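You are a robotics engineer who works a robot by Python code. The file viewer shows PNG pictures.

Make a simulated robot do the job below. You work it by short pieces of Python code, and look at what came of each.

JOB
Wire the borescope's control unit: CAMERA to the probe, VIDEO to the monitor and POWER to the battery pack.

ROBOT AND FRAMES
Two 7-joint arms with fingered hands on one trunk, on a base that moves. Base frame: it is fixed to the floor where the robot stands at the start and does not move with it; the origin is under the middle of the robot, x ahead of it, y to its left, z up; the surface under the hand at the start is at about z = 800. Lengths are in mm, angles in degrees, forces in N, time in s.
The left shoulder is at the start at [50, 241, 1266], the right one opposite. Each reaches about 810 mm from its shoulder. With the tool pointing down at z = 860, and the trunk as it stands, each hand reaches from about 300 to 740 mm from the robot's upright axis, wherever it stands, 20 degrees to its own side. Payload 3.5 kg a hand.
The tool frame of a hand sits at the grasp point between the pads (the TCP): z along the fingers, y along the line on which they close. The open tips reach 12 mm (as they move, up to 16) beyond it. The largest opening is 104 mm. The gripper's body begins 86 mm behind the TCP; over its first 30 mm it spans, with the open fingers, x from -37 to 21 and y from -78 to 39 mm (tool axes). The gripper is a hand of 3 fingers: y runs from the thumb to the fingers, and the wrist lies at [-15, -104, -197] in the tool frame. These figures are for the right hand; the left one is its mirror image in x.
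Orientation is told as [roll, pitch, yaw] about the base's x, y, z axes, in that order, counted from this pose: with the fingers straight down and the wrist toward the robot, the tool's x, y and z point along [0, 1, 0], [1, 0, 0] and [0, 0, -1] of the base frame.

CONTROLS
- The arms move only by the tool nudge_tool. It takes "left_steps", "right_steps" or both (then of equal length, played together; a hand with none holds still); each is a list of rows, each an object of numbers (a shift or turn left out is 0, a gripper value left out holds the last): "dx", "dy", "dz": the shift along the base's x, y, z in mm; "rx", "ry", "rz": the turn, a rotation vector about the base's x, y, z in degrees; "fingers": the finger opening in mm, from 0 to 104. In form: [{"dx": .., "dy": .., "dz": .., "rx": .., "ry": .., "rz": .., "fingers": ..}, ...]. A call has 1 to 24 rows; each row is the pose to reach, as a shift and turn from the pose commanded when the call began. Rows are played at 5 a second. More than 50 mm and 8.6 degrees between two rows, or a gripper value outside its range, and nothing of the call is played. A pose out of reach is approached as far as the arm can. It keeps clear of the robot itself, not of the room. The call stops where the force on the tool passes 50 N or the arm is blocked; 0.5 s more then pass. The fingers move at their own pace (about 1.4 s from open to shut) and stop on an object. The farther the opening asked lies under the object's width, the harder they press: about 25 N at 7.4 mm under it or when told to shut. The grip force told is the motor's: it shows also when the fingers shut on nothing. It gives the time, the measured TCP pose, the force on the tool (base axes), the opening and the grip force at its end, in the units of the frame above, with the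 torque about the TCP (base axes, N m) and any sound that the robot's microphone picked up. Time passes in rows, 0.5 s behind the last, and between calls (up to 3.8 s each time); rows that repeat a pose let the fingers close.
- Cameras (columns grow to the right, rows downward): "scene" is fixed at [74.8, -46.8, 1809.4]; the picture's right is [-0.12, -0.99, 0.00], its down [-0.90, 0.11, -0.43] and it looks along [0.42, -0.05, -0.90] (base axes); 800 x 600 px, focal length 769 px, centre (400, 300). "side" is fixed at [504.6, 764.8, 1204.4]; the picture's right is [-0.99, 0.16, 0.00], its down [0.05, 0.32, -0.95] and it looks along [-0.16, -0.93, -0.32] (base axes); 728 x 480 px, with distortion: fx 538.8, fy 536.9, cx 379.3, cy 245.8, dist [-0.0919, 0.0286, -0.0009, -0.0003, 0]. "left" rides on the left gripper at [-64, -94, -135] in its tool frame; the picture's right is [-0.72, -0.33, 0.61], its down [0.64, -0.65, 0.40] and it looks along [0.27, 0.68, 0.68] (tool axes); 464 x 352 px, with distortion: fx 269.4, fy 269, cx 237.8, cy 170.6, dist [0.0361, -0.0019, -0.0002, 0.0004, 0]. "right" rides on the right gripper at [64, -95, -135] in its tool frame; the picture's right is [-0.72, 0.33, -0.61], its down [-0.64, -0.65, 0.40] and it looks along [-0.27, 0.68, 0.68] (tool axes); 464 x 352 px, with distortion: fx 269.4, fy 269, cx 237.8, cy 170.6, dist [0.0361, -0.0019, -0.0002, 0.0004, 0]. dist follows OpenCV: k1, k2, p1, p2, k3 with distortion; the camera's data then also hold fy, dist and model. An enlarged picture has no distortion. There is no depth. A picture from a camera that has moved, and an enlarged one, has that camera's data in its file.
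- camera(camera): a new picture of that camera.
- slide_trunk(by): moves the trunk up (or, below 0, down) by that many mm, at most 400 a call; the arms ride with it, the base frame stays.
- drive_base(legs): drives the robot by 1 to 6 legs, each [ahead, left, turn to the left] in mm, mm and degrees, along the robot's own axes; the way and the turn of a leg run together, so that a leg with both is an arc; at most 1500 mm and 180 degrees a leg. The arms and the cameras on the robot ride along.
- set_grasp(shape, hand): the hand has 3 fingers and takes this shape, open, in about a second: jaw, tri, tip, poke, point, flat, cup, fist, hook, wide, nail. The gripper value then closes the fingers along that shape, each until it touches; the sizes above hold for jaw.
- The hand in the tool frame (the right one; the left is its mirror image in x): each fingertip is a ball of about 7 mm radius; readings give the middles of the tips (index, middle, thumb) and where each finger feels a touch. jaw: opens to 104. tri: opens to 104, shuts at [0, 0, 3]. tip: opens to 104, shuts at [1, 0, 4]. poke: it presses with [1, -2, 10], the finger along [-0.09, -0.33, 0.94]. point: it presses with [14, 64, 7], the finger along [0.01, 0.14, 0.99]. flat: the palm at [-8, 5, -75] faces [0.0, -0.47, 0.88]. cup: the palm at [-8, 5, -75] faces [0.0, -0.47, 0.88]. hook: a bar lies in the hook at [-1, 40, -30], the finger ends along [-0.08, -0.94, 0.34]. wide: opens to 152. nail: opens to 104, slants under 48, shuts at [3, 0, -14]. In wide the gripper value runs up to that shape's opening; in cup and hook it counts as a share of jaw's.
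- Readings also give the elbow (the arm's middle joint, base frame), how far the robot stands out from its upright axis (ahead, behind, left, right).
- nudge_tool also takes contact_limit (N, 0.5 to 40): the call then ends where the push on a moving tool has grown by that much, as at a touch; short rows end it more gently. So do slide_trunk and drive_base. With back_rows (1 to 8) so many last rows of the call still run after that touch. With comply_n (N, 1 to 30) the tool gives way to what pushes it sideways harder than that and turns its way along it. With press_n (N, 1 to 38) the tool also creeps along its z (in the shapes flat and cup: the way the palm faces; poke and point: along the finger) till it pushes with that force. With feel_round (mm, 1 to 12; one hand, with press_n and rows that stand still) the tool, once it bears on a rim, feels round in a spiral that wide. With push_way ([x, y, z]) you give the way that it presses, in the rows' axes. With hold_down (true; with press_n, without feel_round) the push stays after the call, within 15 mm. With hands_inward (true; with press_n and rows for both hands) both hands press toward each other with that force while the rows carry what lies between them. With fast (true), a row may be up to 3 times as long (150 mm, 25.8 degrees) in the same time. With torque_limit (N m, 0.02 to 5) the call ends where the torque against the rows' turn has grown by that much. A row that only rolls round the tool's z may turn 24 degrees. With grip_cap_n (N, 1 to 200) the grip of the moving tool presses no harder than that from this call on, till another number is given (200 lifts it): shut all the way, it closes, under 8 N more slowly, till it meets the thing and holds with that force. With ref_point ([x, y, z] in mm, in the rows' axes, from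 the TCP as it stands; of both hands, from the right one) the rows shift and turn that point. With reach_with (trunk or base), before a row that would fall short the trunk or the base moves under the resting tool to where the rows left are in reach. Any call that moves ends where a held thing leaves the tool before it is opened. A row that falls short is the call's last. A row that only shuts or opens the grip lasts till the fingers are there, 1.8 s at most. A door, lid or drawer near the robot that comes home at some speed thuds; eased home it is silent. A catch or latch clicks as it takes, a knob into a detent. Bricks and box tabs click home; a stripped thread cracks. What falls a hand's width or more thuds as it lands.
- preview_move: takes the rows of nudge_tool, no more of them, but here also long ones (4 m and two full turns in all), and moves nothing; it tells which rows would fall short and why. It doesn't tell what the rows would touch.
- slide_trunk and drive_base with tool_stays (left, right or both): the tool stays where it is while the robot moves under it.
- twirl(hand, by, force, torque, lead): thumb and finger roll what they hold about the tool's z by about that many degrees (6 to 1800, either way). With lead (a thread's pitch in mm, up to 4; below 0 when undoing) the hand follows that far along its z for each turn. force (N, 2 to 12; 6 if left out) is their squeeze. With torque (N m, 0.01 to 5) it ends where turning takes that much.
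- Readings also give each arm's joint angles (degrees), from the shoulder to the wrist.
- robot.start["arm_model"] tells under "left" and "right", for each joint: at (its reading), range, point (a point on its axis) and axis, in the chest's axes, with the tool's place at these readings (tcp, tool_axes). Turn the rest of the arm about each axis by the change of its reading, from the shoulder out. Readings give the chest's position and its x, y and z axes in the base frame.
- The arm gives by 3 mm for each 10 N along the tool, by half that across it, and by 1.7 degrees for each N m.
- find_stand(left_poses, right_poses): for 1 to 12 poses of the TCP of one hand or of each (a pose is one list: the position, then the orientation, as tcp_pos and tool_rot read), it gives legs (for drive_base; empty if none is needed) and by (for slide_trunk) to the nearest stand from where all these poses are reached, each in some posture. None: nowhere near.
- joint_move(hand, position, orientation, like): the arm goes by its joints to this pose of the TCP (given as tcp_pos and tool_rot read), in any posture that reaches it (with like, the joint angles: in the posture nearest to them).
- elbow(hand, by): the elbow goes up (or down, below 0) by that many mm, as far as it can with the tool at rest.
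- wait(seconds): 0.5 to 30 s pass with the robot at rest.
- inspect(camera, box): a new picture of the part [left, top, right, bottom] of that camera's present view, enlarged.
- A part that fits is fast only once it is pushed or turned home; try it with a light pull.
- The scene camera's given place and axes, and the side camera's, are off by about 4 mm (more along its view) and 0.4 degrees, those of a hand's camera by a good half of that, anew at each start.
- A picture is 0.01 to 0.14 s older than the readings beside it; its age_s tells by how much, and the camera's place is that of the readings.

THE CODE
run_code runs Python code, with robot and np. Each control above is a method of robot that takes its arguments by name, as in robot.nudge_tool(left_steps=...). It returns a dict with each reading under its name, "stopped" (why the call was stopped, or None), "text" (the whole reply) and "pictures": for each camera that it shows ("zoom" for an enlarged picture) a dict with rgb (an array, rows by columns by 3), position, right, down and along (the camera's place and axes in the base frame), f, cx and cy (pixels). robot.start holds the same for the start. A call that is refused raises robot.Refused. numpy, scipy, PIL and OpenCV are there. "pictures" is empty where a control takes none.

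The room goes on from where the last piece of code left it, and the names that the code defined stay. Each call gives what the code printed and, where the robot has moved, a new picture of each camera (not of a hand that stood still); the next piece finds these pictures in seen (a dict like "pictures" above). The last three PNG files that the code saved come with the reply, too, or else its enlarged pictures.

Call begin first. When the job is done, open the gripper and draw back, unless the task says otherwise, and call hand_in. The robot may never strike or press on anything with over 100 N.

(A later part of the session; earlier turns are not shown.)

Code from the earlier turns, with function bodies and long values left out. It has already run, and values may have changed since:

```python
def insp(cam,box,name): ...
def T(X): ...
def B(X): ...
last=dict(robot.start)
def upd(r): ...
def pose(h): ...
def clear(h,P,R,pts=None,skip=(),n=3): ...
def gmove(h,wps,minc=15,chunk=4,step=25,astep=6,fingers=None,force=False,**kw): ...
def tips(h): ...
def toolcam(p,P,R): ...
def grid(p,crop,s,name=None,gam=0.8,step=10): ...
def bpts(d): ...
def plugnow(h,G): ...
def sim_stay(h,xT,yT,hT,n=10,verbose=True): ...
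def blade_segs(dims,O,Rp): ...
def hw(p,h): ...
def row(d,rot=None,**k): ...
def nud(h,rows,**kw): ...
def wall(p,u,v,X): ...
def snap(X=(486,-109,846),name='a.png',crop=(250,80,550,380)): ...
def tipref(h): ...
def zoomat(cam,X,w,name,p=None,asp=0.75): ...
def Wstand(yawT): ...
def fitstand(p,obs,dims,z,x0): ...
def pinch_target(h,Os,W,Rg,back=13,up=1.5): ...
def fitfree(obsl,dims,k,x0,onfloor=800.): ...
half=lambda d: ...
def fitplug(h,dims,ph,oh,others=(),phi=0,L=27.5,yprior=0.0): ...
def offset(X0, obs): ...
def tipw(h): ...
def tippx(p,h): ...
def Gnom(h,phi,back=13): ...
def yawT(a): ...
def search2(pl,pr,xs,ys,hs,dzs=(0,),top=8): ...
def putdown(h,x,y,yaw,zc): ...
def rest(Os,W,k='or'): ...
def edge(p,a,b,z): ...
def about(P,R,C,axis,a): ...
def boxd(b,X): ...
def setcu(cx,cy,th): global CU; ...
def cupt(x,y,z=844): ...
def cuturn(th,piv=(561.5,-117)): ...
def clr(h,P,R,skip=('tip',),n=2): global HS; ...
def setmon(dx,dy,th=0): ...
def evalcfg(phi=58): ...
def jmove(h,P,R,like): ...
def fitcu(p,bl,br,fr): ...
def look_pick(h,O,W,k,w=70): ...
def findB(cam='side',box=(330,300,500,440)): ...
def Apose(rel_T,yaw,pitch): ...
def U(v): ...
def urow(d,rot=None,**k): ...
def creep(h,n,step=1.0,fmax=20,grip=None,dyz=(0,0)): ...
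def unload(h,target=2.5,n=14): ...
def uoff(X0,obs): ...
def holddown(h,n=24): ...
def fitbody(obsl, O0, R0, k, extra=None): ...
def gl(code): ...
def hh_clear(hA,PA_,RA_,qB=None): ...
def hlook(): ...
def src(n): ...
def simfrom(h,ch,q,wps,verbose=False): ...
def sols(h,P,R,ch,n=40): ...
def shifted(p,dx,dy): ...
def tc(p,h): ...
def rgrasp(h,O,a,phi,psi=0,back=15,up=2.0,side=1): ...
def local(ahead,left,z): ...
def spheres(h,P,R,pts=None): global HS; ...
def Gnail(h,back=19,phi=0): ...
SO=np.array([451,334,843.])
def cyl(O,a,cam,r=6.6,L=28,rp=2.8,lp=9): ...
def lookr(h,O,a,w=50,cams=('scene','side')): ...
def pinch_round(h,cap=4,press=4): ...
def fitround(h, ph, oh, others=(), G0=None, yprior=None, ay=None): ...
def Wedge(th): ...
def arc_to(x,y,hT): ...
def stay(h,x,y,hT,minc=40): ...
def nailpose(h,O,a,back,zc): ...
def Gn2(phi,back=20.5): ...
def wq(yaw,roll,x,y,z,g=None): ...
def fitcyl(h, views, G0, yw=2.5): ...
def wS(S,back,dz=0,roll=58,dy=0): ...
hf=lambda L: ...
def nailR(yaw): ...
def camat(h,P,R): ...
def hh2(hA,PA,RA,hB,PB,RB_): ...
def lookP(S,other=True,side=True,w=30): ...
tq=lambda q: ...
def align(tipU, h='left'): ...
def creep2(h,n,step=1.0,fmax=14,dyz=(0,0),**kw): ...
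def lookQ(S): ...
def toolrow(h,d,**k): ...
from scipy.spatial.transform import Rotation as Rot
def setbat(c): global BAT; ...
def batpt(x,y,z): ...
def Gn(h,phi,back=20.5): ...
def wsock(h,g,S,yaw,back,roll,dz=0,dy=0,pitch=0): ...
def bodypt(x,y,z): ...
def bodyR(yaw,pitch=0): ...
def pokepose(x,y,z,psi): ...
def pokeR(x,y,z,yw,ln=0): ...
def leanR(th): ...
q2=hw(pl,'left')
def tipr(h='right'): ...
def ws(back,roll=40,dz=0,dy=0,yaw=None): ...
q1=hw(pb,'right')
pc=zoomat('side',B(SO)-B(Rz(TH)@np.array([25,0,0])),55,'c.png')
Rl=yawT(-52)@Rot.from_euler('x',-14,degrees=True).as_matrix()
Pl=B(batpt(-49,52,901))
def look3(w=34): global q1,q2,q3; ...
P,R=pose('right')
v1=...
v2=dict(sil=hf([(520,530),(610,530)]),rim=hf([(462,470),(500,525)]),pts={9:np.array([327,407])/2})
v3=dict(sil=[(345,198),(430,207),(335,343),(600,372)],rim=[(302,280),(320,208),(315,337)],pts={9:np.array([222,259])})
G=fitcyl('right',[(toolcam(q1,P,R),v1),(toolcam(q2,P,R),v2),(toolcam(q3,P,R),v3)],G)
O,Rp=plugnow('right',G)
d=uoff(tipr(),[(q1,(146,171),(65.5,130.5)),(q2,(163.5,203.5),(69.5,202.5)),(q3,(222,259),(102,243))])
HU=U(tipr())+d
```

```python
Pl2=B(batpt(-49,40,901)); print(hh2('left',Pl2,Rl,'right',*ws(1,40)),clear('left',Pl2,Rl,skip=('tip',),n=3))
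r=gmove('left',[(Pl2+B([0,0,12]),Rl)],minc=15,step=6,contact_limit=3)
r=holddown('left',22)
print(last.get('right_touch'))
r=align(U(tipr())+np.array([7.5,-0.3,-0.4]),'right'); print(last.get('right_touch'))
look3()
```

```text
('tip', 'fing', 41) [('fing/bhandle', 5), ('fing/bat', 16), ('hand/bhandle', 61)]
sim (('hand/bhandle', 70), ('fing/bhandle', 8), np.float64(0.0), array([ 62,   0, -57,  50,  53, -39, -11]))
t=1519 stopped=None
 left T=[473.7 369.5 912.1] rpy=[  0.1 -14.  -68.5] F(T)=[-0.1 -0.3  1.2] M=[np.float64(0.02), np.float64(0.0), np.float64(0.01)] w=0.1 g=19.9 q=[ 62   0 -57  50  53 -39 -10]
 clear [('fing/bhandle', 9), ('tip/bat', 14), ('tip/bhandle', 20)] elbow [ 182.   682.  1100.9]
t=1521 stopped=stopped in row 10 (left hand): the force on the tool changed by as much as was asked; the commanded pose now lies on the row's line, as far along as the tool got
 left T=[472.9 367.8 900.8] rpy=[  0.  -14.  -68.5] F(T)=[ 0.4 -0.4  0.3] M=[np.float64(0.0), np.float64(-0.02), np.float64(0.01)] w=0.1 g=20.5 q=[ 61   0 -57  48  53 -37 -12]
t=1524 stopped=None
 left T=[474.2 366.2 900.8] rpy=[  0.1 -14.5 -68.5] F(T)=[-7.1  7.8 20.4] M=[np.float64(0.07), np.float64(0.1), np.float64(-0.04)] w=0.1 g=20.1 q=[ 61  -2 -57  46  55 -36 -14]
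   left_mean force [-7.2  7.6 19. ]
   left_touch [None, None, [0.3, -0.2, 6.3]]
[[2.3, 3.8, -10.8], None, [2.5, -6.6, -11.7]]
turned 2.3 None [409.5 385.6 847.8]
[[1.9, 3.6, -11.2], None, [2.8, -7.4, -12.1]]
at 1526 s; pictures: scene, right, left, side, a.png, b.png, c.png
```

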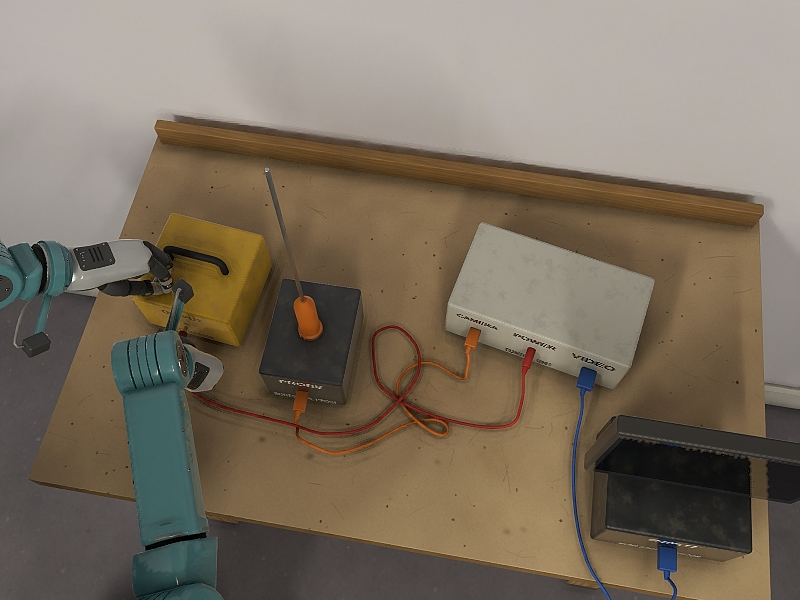

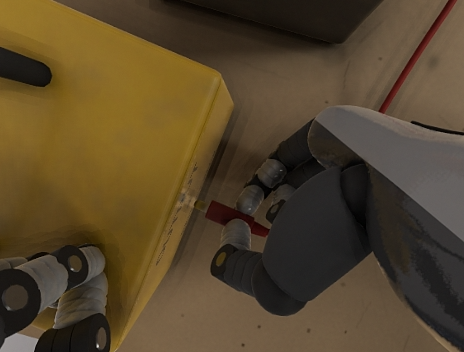

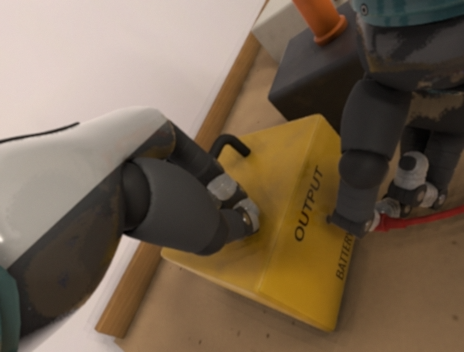

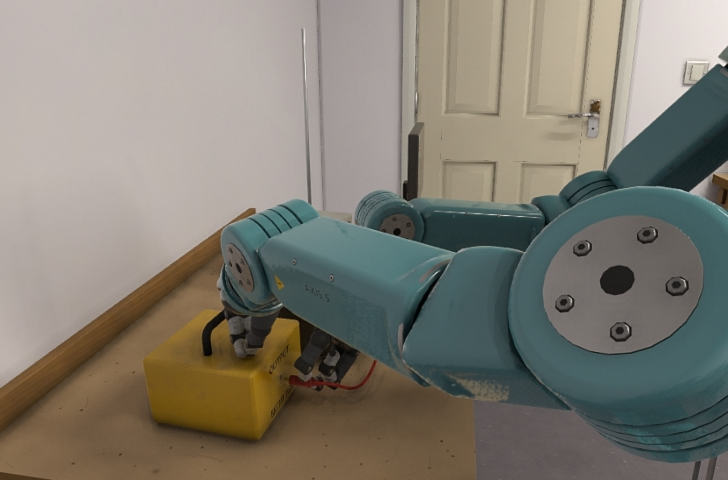

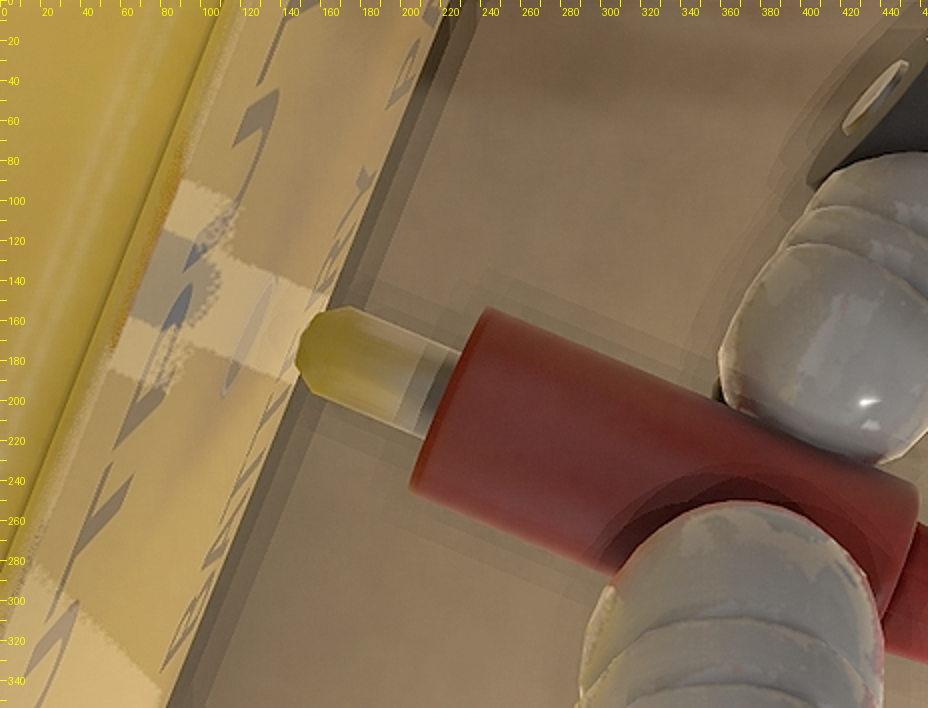

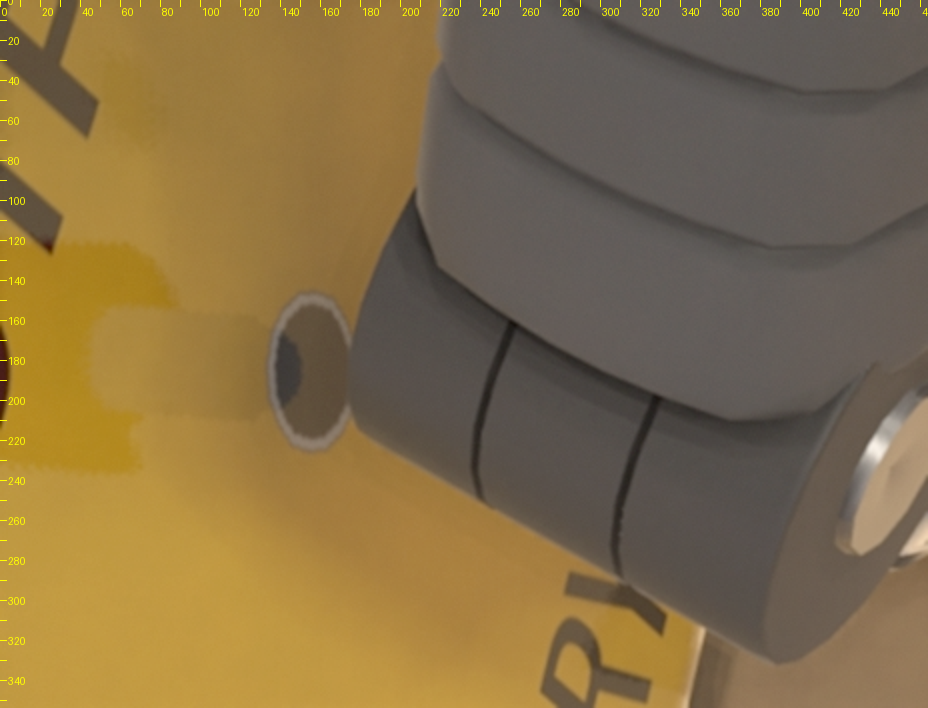

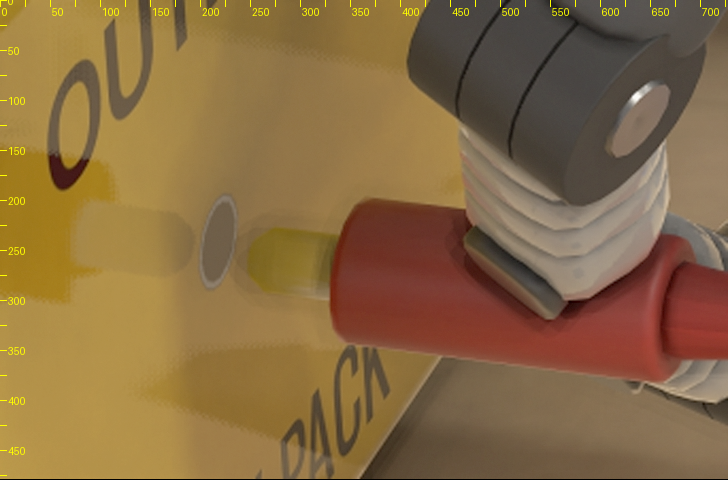

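```python
r=nud('left',[row([-0.8,0.8,1.5]),row([-1.6,1.6,3]),row([-2.2,2.2,5]),row([-2.2,2.2,6])])
r=nud('left',[row([0,0,-0.8*i]) for i in range(1,12)],contact_limit=3)
pw=B([-0.12,0.05,-1.0]); pw=pw/np.linalg.norm(pw)
r=nud('left',[row([-0.5,0.3,0])]*14,press_n=24,hold_down=True,push_way=[float(x) for x in pw])
d=uoff(tipr(),[(q1,(150,174),(125,168.5)),(q3,(252,258),(218,242))])
look3()
```

```text
t=1527 stopped=None
 left T=[473.9 366.4 900.6] rpy=[  0.1 -14.5 -68.5] F(T)=[-0.5  0.2  9.1] M=[np.float64(0.01), np.float64(0.0), np.float64(-0.01)] w=0.1 g=19.9 q=[ 62   0 -60  47  56 -36 -12]
t=1528 stopped=stopped in row 3 (left hand): the force on the tool changed by as much as was asked; the commanded pose now lies on the row's line, as far along as the tool got
 left T=[472.8 367.3 901. ] rpy=[  0.1 -14.  -68.6] F(T)=[ 0.3 -0.7  3.5] M=[np.float64(0.02), np.float64(0.02), np.float64(0.0)] w=0.1 g=20.3 q=[ 62   0 -60  47  56 -36 -12]
t=1531 stopped=None
 left T=[474.  369.3 899.4] rpy=[  0.4 -15.1 -68.7] F(T)=[-1.   5.9 24.3] M=[np.float64(0.01), np.float64(-0.02), np.float64(-0.04)] w=0.1 g=19.3 q=[ 61   0 -60  48  56 -35 -12]
   left_mean force [-1.   4.9 23. ]
   left_touch [None, None, [-0.4, 1.4, 4.3]]
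offset [ 2.9 -0.1  1.2] res 0.01
in socket axes [2.9 0.2 1.2]
at 1531 s; pictures: scene, side, a.png, b.png, c.png
```

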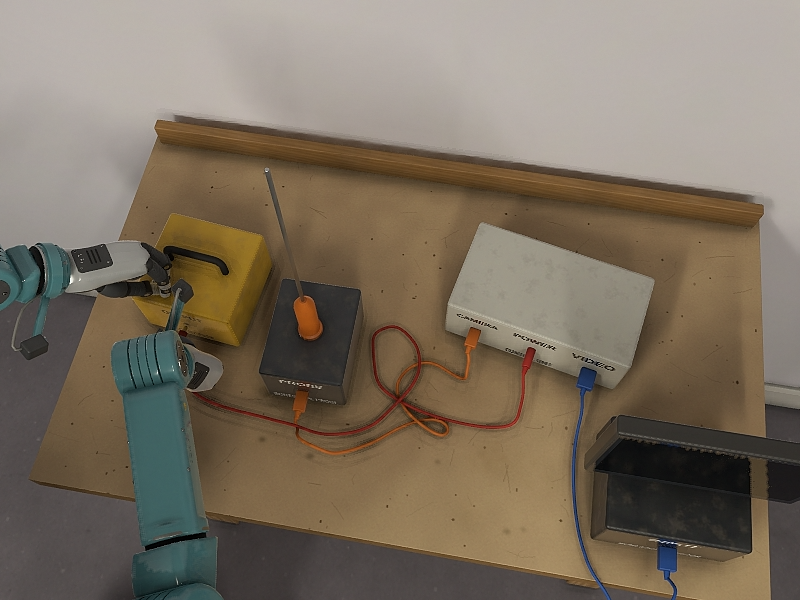

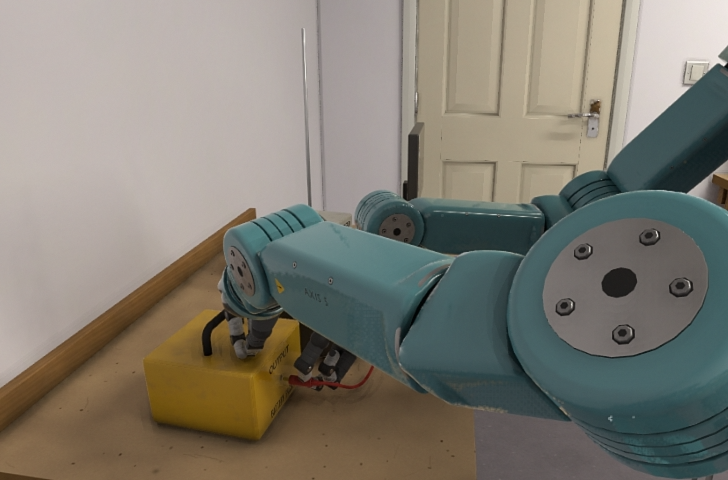

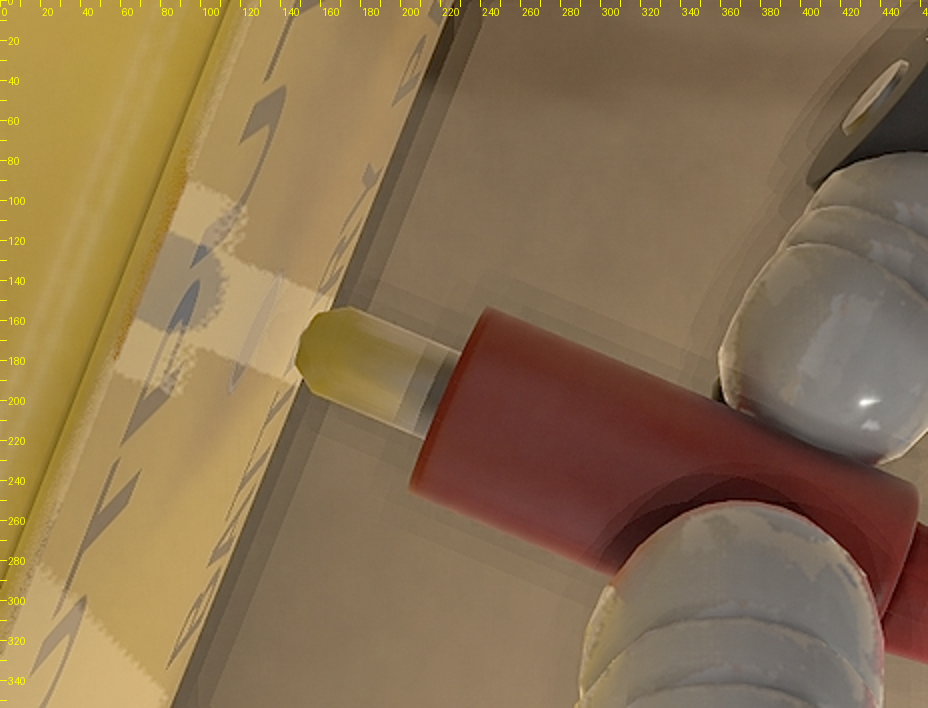

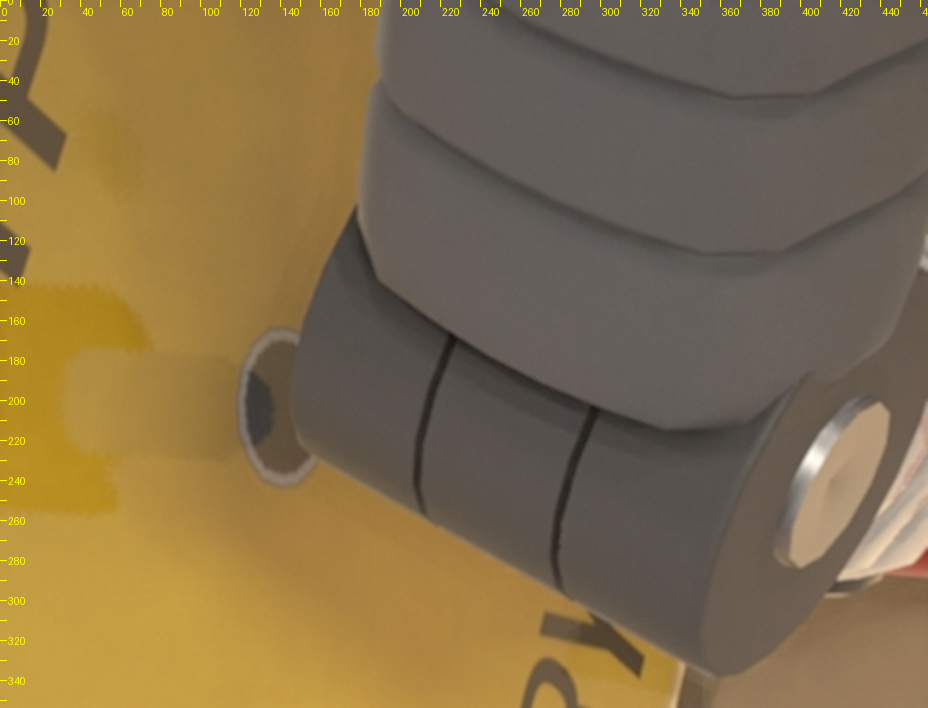

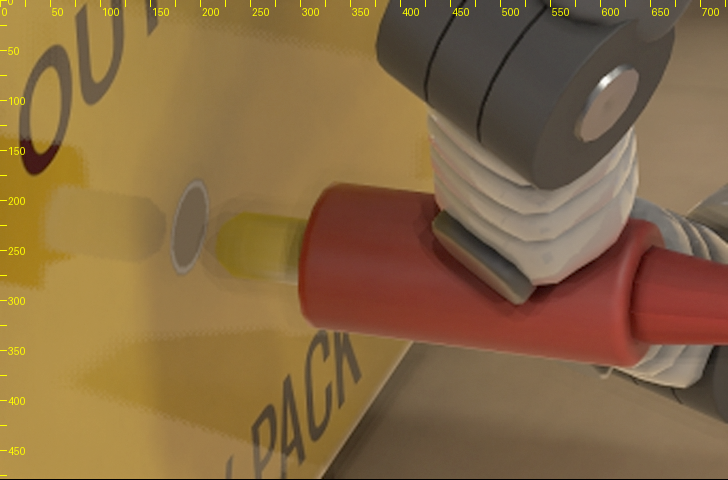

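```python
r=upd(robot.nudge_tool(right_steps=[urow([0.5,0.1,1.1],fingers=0)]*3)); t0U=U(tipr()); print(t0U)
r=upd(robot.nudge_tool(right_steps=[urow([0.7*i,0,0],fingers=0) for i in range(1,13)],contact_limit=2)); print(r['stopped'],U(tipr())-t0U,U(r['right_wrist_force']),r.get('right_touch'),r.get('heard'))
look3()
```

```text
[411.3 384.7 848. ]
stopped in row 9 (right hand): the force on the tool changed by as much as was asked; the commanded pose now lies on the row's line, as far along as the tool got [ 2.6 -0.2  0.3] [ 0.3  0.5 -0.2] [[1.3, 3.9, -10.2], None, [1.7, -7.0, -11.2]] None
at 1534 s; pictures: scene, right, side, a.png, b.png, c.png
```

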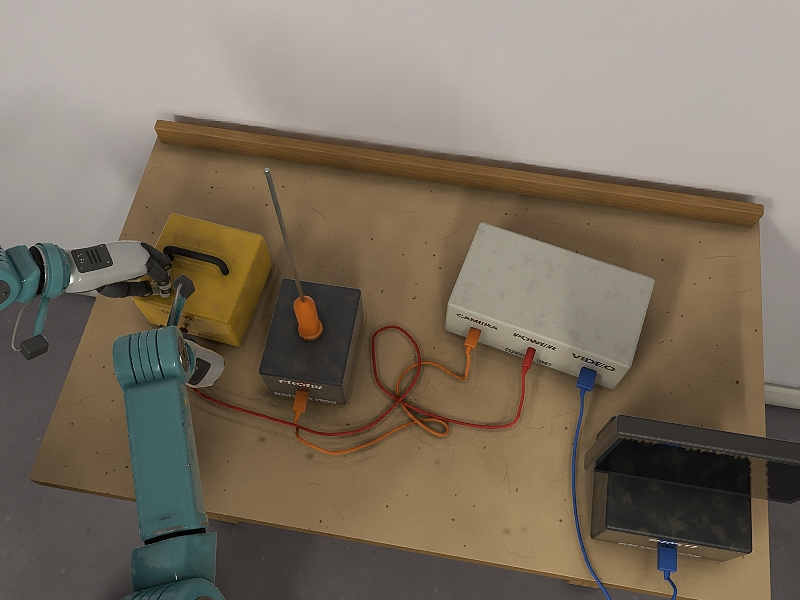

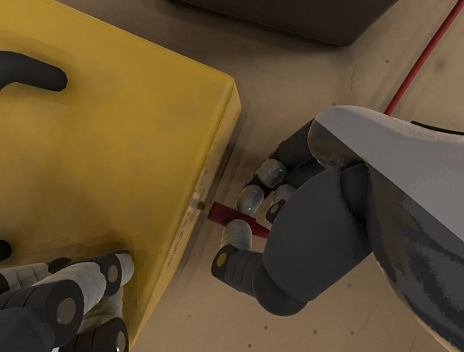

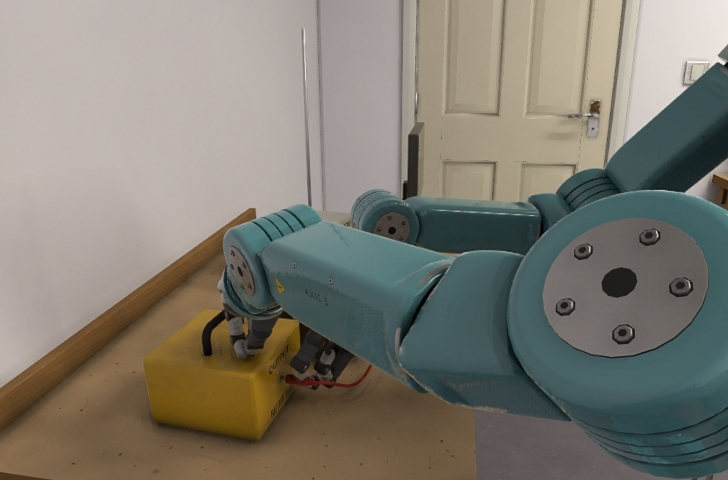

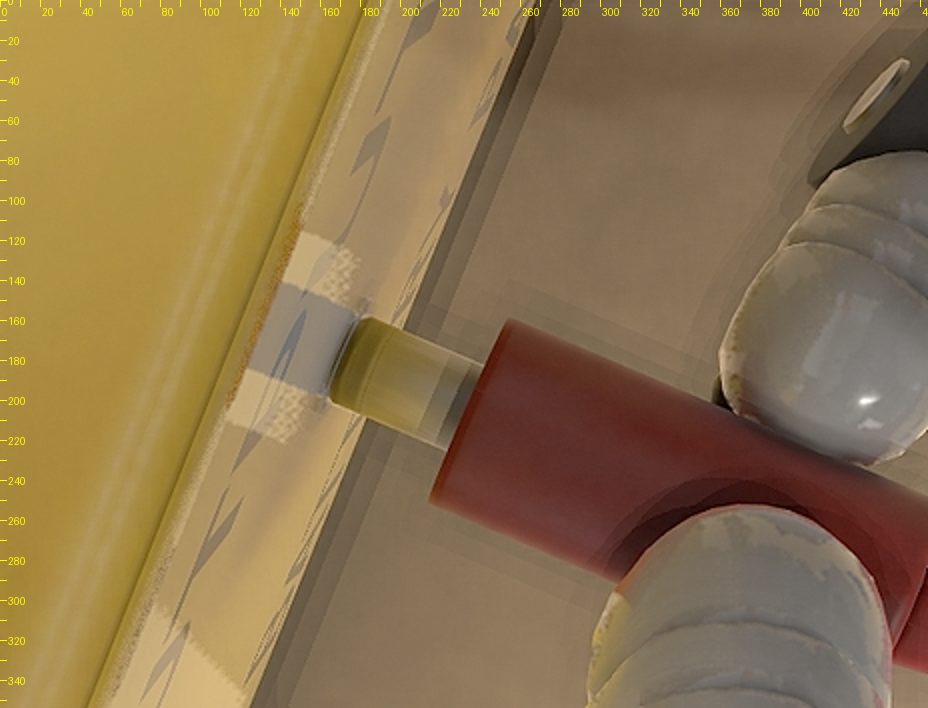

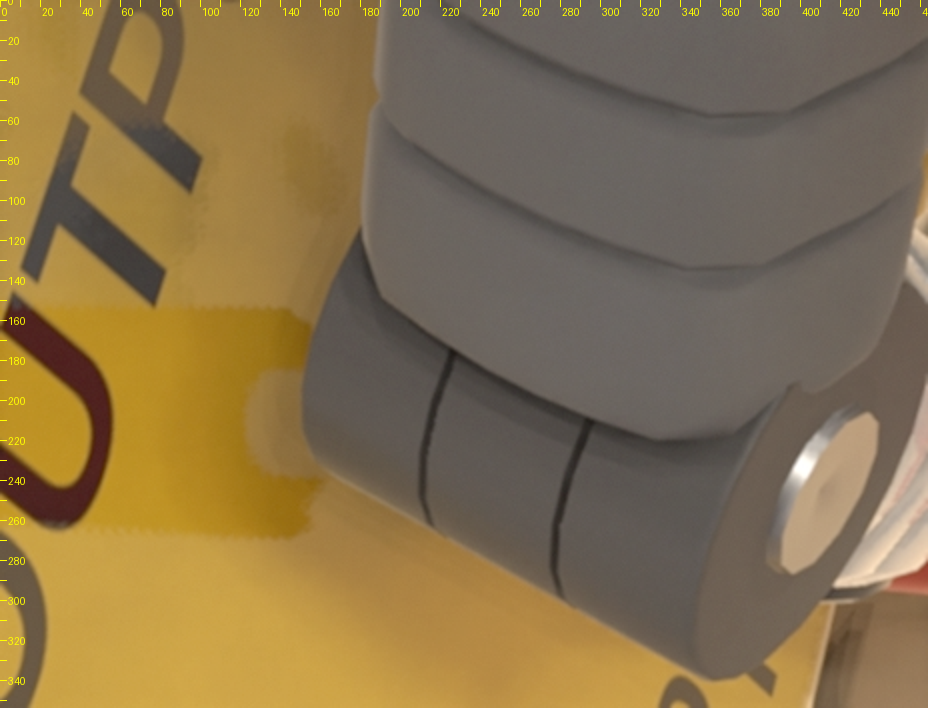

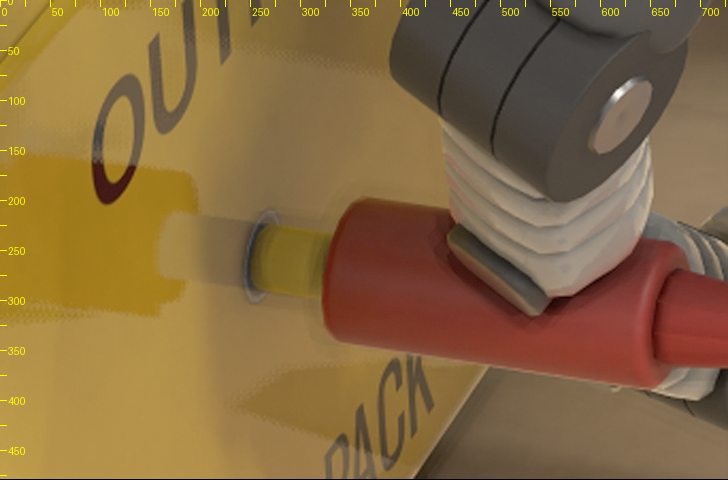

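```python
r=upd(robot.nudge_tool(right_steps=[urow([0,0,0.3],fingers=0)]*3,grip_cap_n=9)); print(U(r['right_mean force']),r['right_gripper_force'],r['right_width'],r.get('right_touch'))
r=creep2('right',5,step=0.6,fmax=4.5)
look3()
```

```text
[-0.8  0.4  0.5] 6.8 5.8 [[-0.8, 3.2, -8.8], None, [3.0, -8.2, -10.0]]
0 [386.5 391.7 838.4] F [-2.1  0.2  0.4] g 8.8 [4.0, 7.9, -14.0] [3.3, -11.7, -15.3] [[0.2, 2.3, -8.5], None, [2.6, -8.2, -8.7]] None
1 [388.5 391.6 837.1] F [-3.  -0.  -0.3] g 9.0 [4.0, 7.9, -14.0] [3.3, -11.7, -15.3] [[-0.2, 2.6, -8.9], None, [2.4, -7.5, -8.4]] None
2 [388.4 391.7 837.1] F [-3.2 -0.3  0.2] g 9.3 [4.0, 7.9, -14.0] [3.3, -11.7, -15.3] [[-0.3, 3.4, -9.1], None, [2.3, -8.1, -8.8]] None
3 [389.3 391.8 838.3] F [-3.3 -0.   0.4] g 9.0 [4.0, 7.9, -14.0] [3.3, -11.7, -15.3] [[0.8, 3.0, -8.8], None, [2.1, -8.1, -10.8]] None
4 [389.3 391.8 838.3] F [-4.   0.1  0.3] g 9.0 [4.0, 7.9, -14.0] [3.3, -11.7, -15.3] [[1.1, 3.3, -9.3], None, [2.3, -7.4, -9.7]] None
at 1539 s; pictures: scene, side, a.png, b.png, c.png
```

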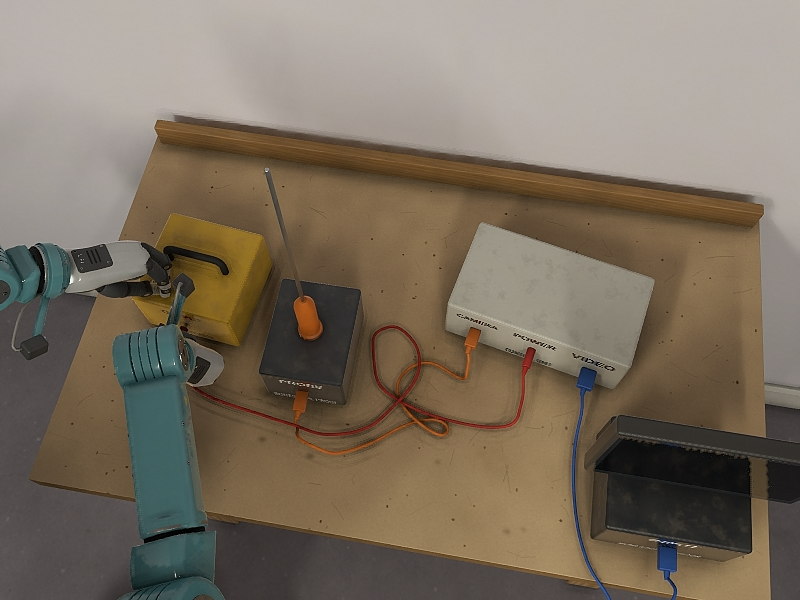

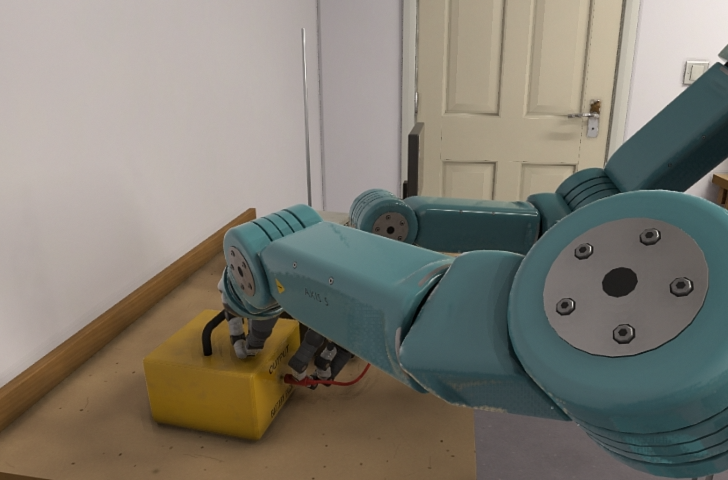

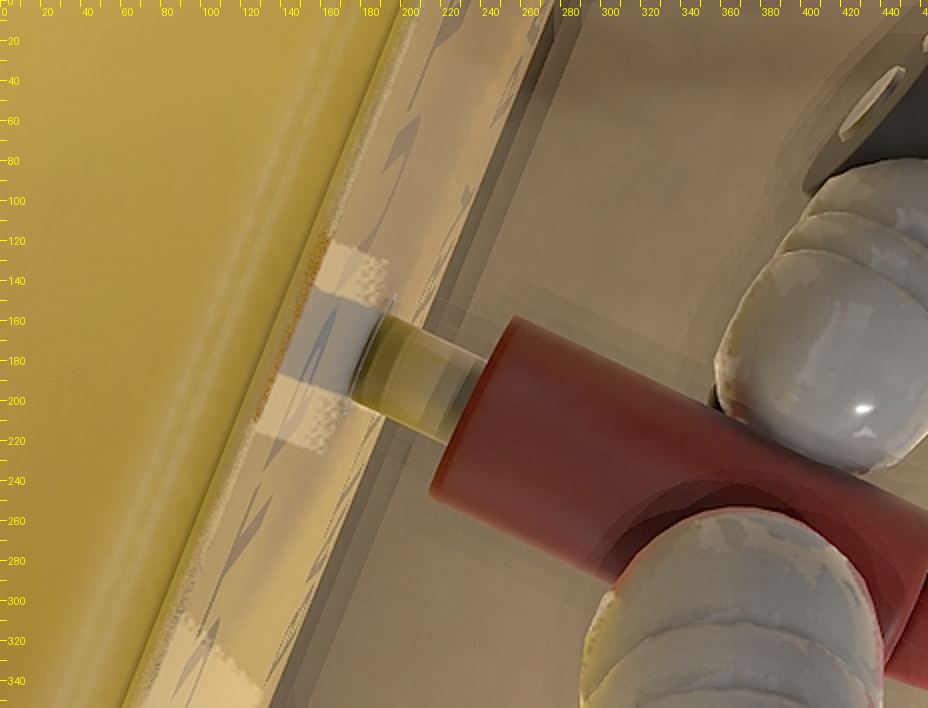

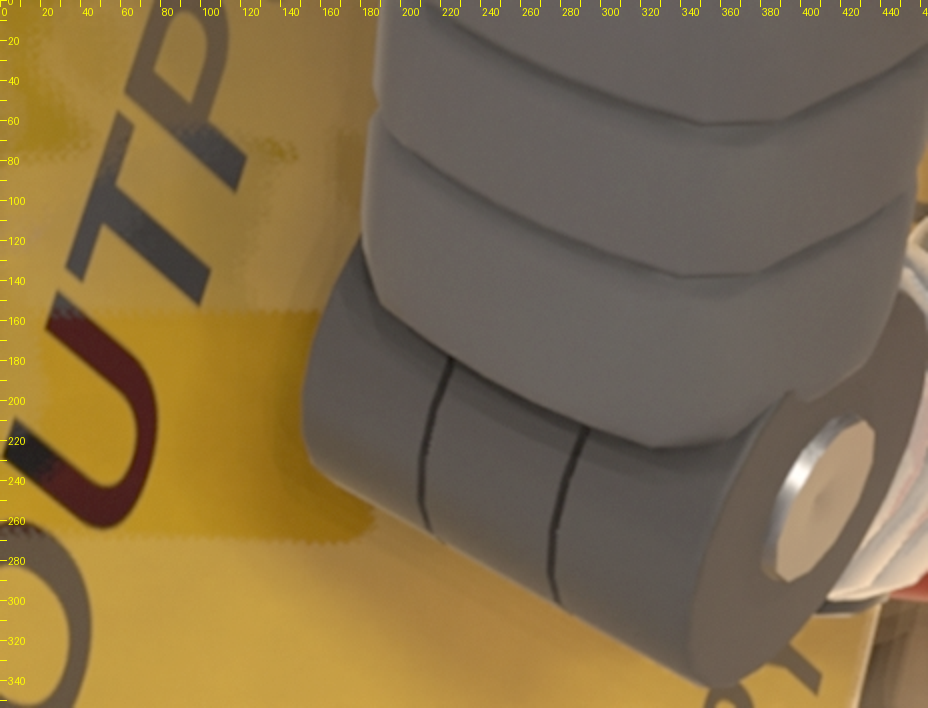

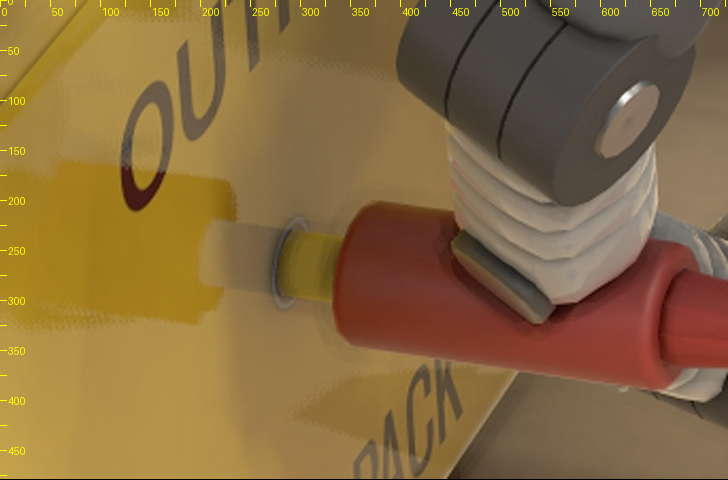

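```python
up1=U(-np.array(q1['down'])*100)/100; print(up1)
v=np.array([0,up1[1],up1[2]]); v/=np.linalg.norm(v); print(v)
dd=v*0.9+np.array([0,0,0.3])
r=upd(robot.nudge_tool(right_steps=[urow(dd,fingers=0)]*3,grip_cap_n=12)); print(U(r['right_mean force']),r['right_gripper_force'],r['right_width'],r.get('right_touch'))
r=creep2('right',5,step=0.6,fmax=7)
look3()
```

```text
[ 0.4 -0.9 -0.1]
[ 0.  -1.  -0.1]
[-5.6 -0.2  0.1] 11.8 5.2 [[0.4, 2.7, -9.4], None, [2.0, -8.1, -9.6]]
0 [389.2 391.3 837.6] F [-5.2  0.5  0.3] g 11.1 [5.1, 8.2, -14.1] [3.3, -11.7, -15.3] [[1.2, 3.6, -9.0], None, [2.6, -7.3, -9.2]] None
1 [389.7 391.3 839.2] F [-5.   0.3  0.1] g 12.2 [5.1, 8.2, -14.1] [3.3, -11.7, -15.3] [[1.7, 3.1, -9.4], None, [1.9, -7.4, -10.1]] None
2 [389.7 391.1 839.4] F [-5.2  0.3  0.2] g 11.9 [5.1, 8.2, -14.1] [3.3, -11.7, -15.3] [[1.9, 2.9, -8.6], None, [2.0, -8.4, -9.2]] None
3 [392.3 390.6 839.1] F [-6.2  0.8  0.5] g 11.9 [5.1, 8.2, -14.1] [3.3, -11.7, -15.3] [[2.0, 2.8, -8.8], None, [2.1, -7.6, -9.6]] None
4 [392.6 390.6 839.2] F [-6.7  0.3  1. ] g 11.7 [5.1, 8.2, -14.1] [3.3, -11.7, -15.3] [[2.3, 3.7, -8.5], None, [2.3, -7.6, -9.0]] None
at 1543 s; pictures: scene, side, a.png, b.png, c.png
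```

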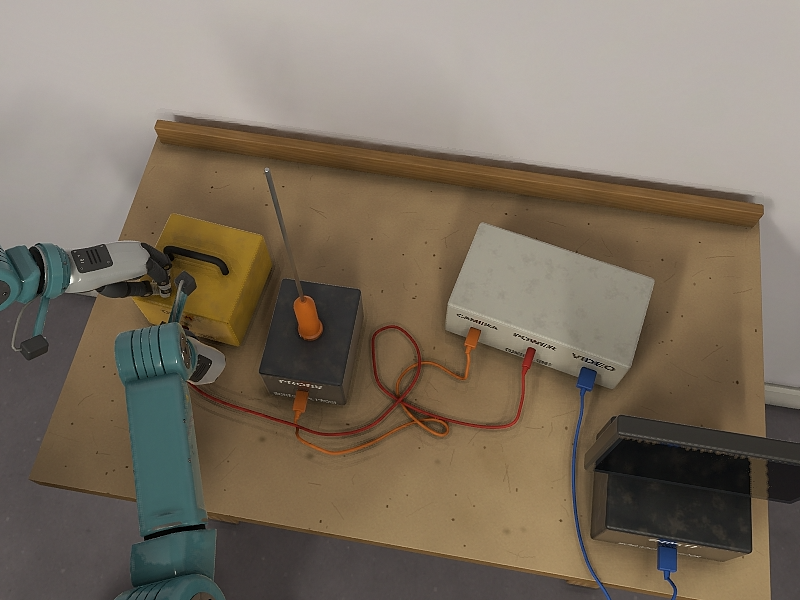

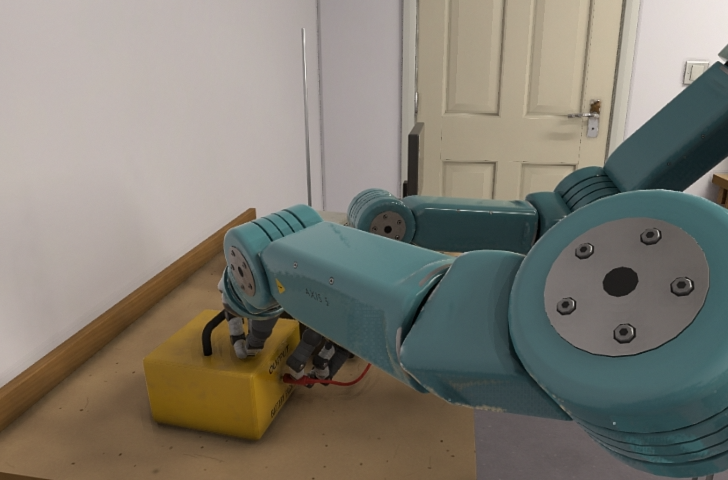

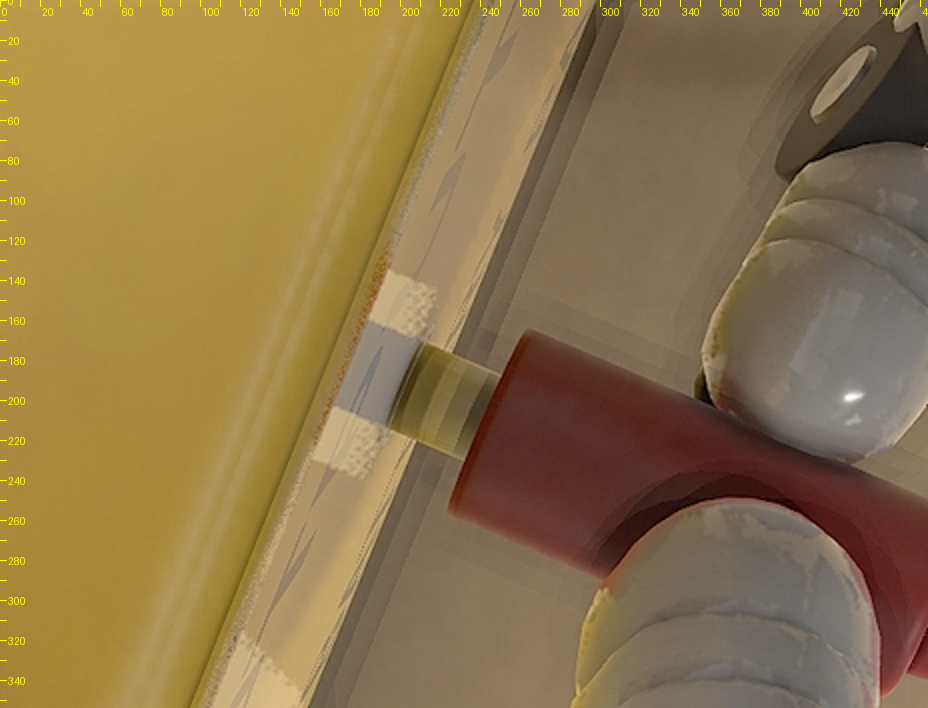

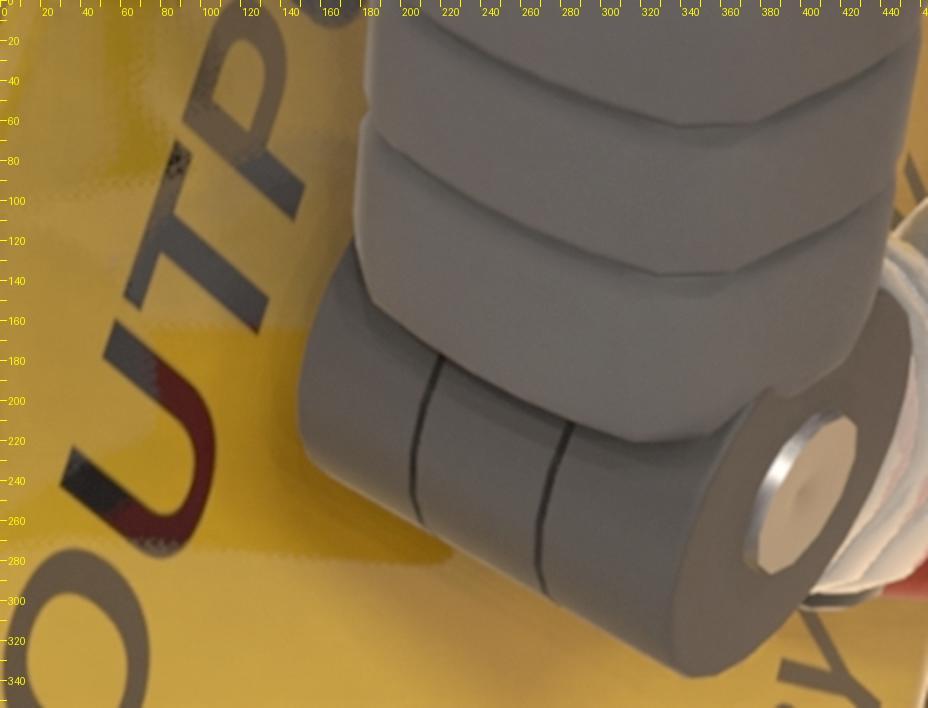

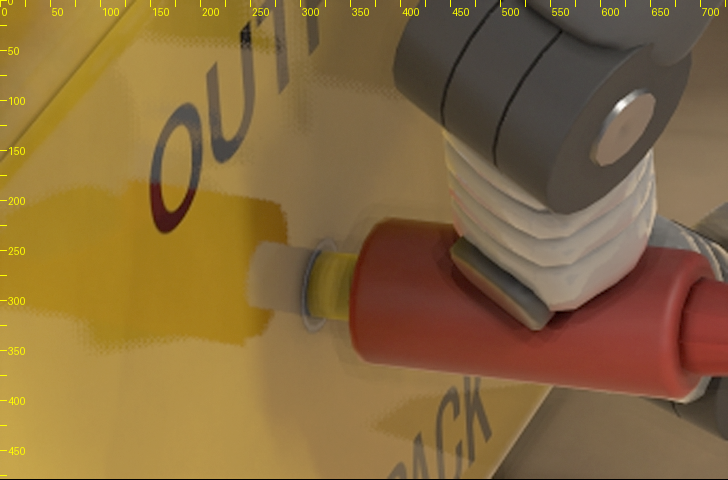

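```python
r=upd(robot.nudge_tool(right_steps=[urow([0,0.1,0.1],fingers=0)]*2,grip_cap_n=17)); print(U(r['right_mean force']),r['right_gripper_force'],r['right_width'],r.get('right_touch'))
r=creep2('right',6,step=0.8,fmax=13)
look3()
```

```text
Traceback (most recent call last):
  File "code384", line 2, in <module>
    r=upd(robot.nudge_tool(right_steps=[urow([0,0.1,0.1],fingers=0)]*2,grip_cap_n=17)); print(U(r['right_mean force']),r['right_gripper_force'],r['right_width'],r.get('right_touch'))
                                                                                                ~^^^^^^^^^^^^^^^^^^^^
KeyError: 'right_mean force'
at 1544 s; pictures: scene, side
```

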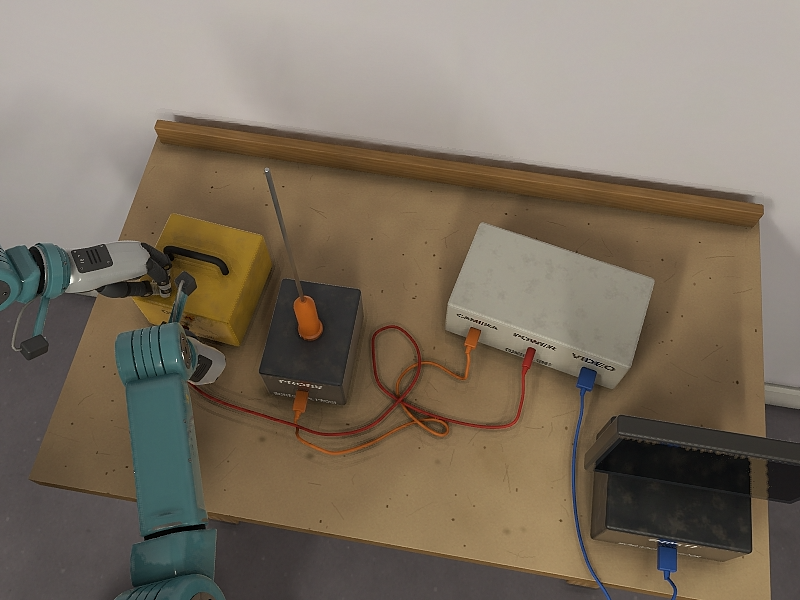

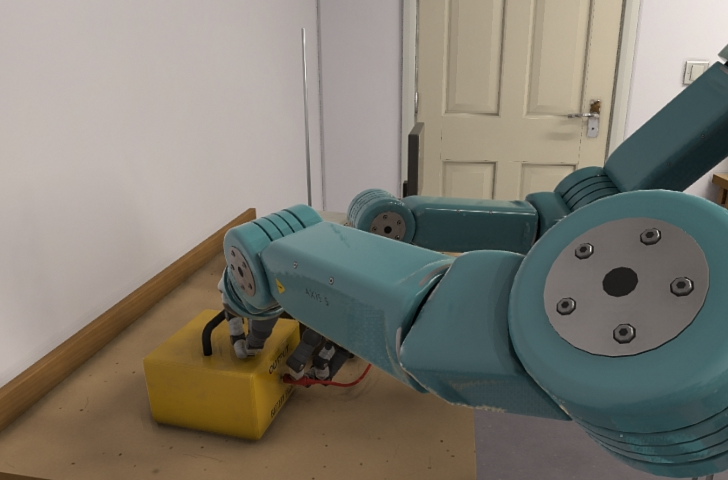

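```python
print(U(last['right_wrist_force']),last['right_gripper_force'],last['right_width'],last.get('right_touch'),last.get('heard'))
if last['right_width']>2.5: r=creep2('right',6,step=0.8,fmax=13)
look3()
```

```text
[-6.8 -0.5 -0.1] 17.3 4.6 [[5.4, 3.5, -9.0], None, [4.9, -8.5, -7.7]] thud
0 [393.2 391.7 838.3] F [-4.8  0.4  1.3] g 17.1 [5.0, 8.3, -14.2] [3.8, -12.4, -14.6] [[3.1, 2.7, -9.1], None, [3.0, -8.3, -8.0]] None
1 [393.3 391.8 838.6] F [-5.4  0.7 -0. ] g 16.9 [5.0, 8.3, -14.2] [3.8, -12.4, -14.6] [[3.4, 3.5, -9.0], None, [3.5, -7.6, -8.9]] None
2 [393.4 391.7 838.6] F [-8.1  0.1  0.5] g 17.2 [5.0, 8.3, -14.2] [4.2, -12.4, -14.8] [[2.2, 2.6, -8.7], None, [3.3, -7.8, -9.0]] None
3 [393.1 391.4 837.7] F [-8.9  0.1  0.1] g 17.2 [6.0, 7.8, -13.6] [4.1, -11.1, -15.1] [[6.7, 3.1, -8.9], None, [4.8, -7.8, -8.9]] None
4 [395.  390.8 836.8] F [-7.2  0.1 -0.4] g 17.0 [6.0, 7.8, -13.6] [4.1, -11.1, -15.1] [[4.8, 3.2, -9.2], None, [3.8, -8.0, -9.9]] None
5 [396.  390.9 838.5] F [-4.9 -1.1 -0.9] g 17.4 [7.6, 7.5, -15.0] [6.4, -13.3, -14.8] [[8.3, 2.2, -7.1], None, [6.7, -7.3, -6.6]] None
at 1549 s; pictures: scene, right, side, a.png, b.png, c.png
```

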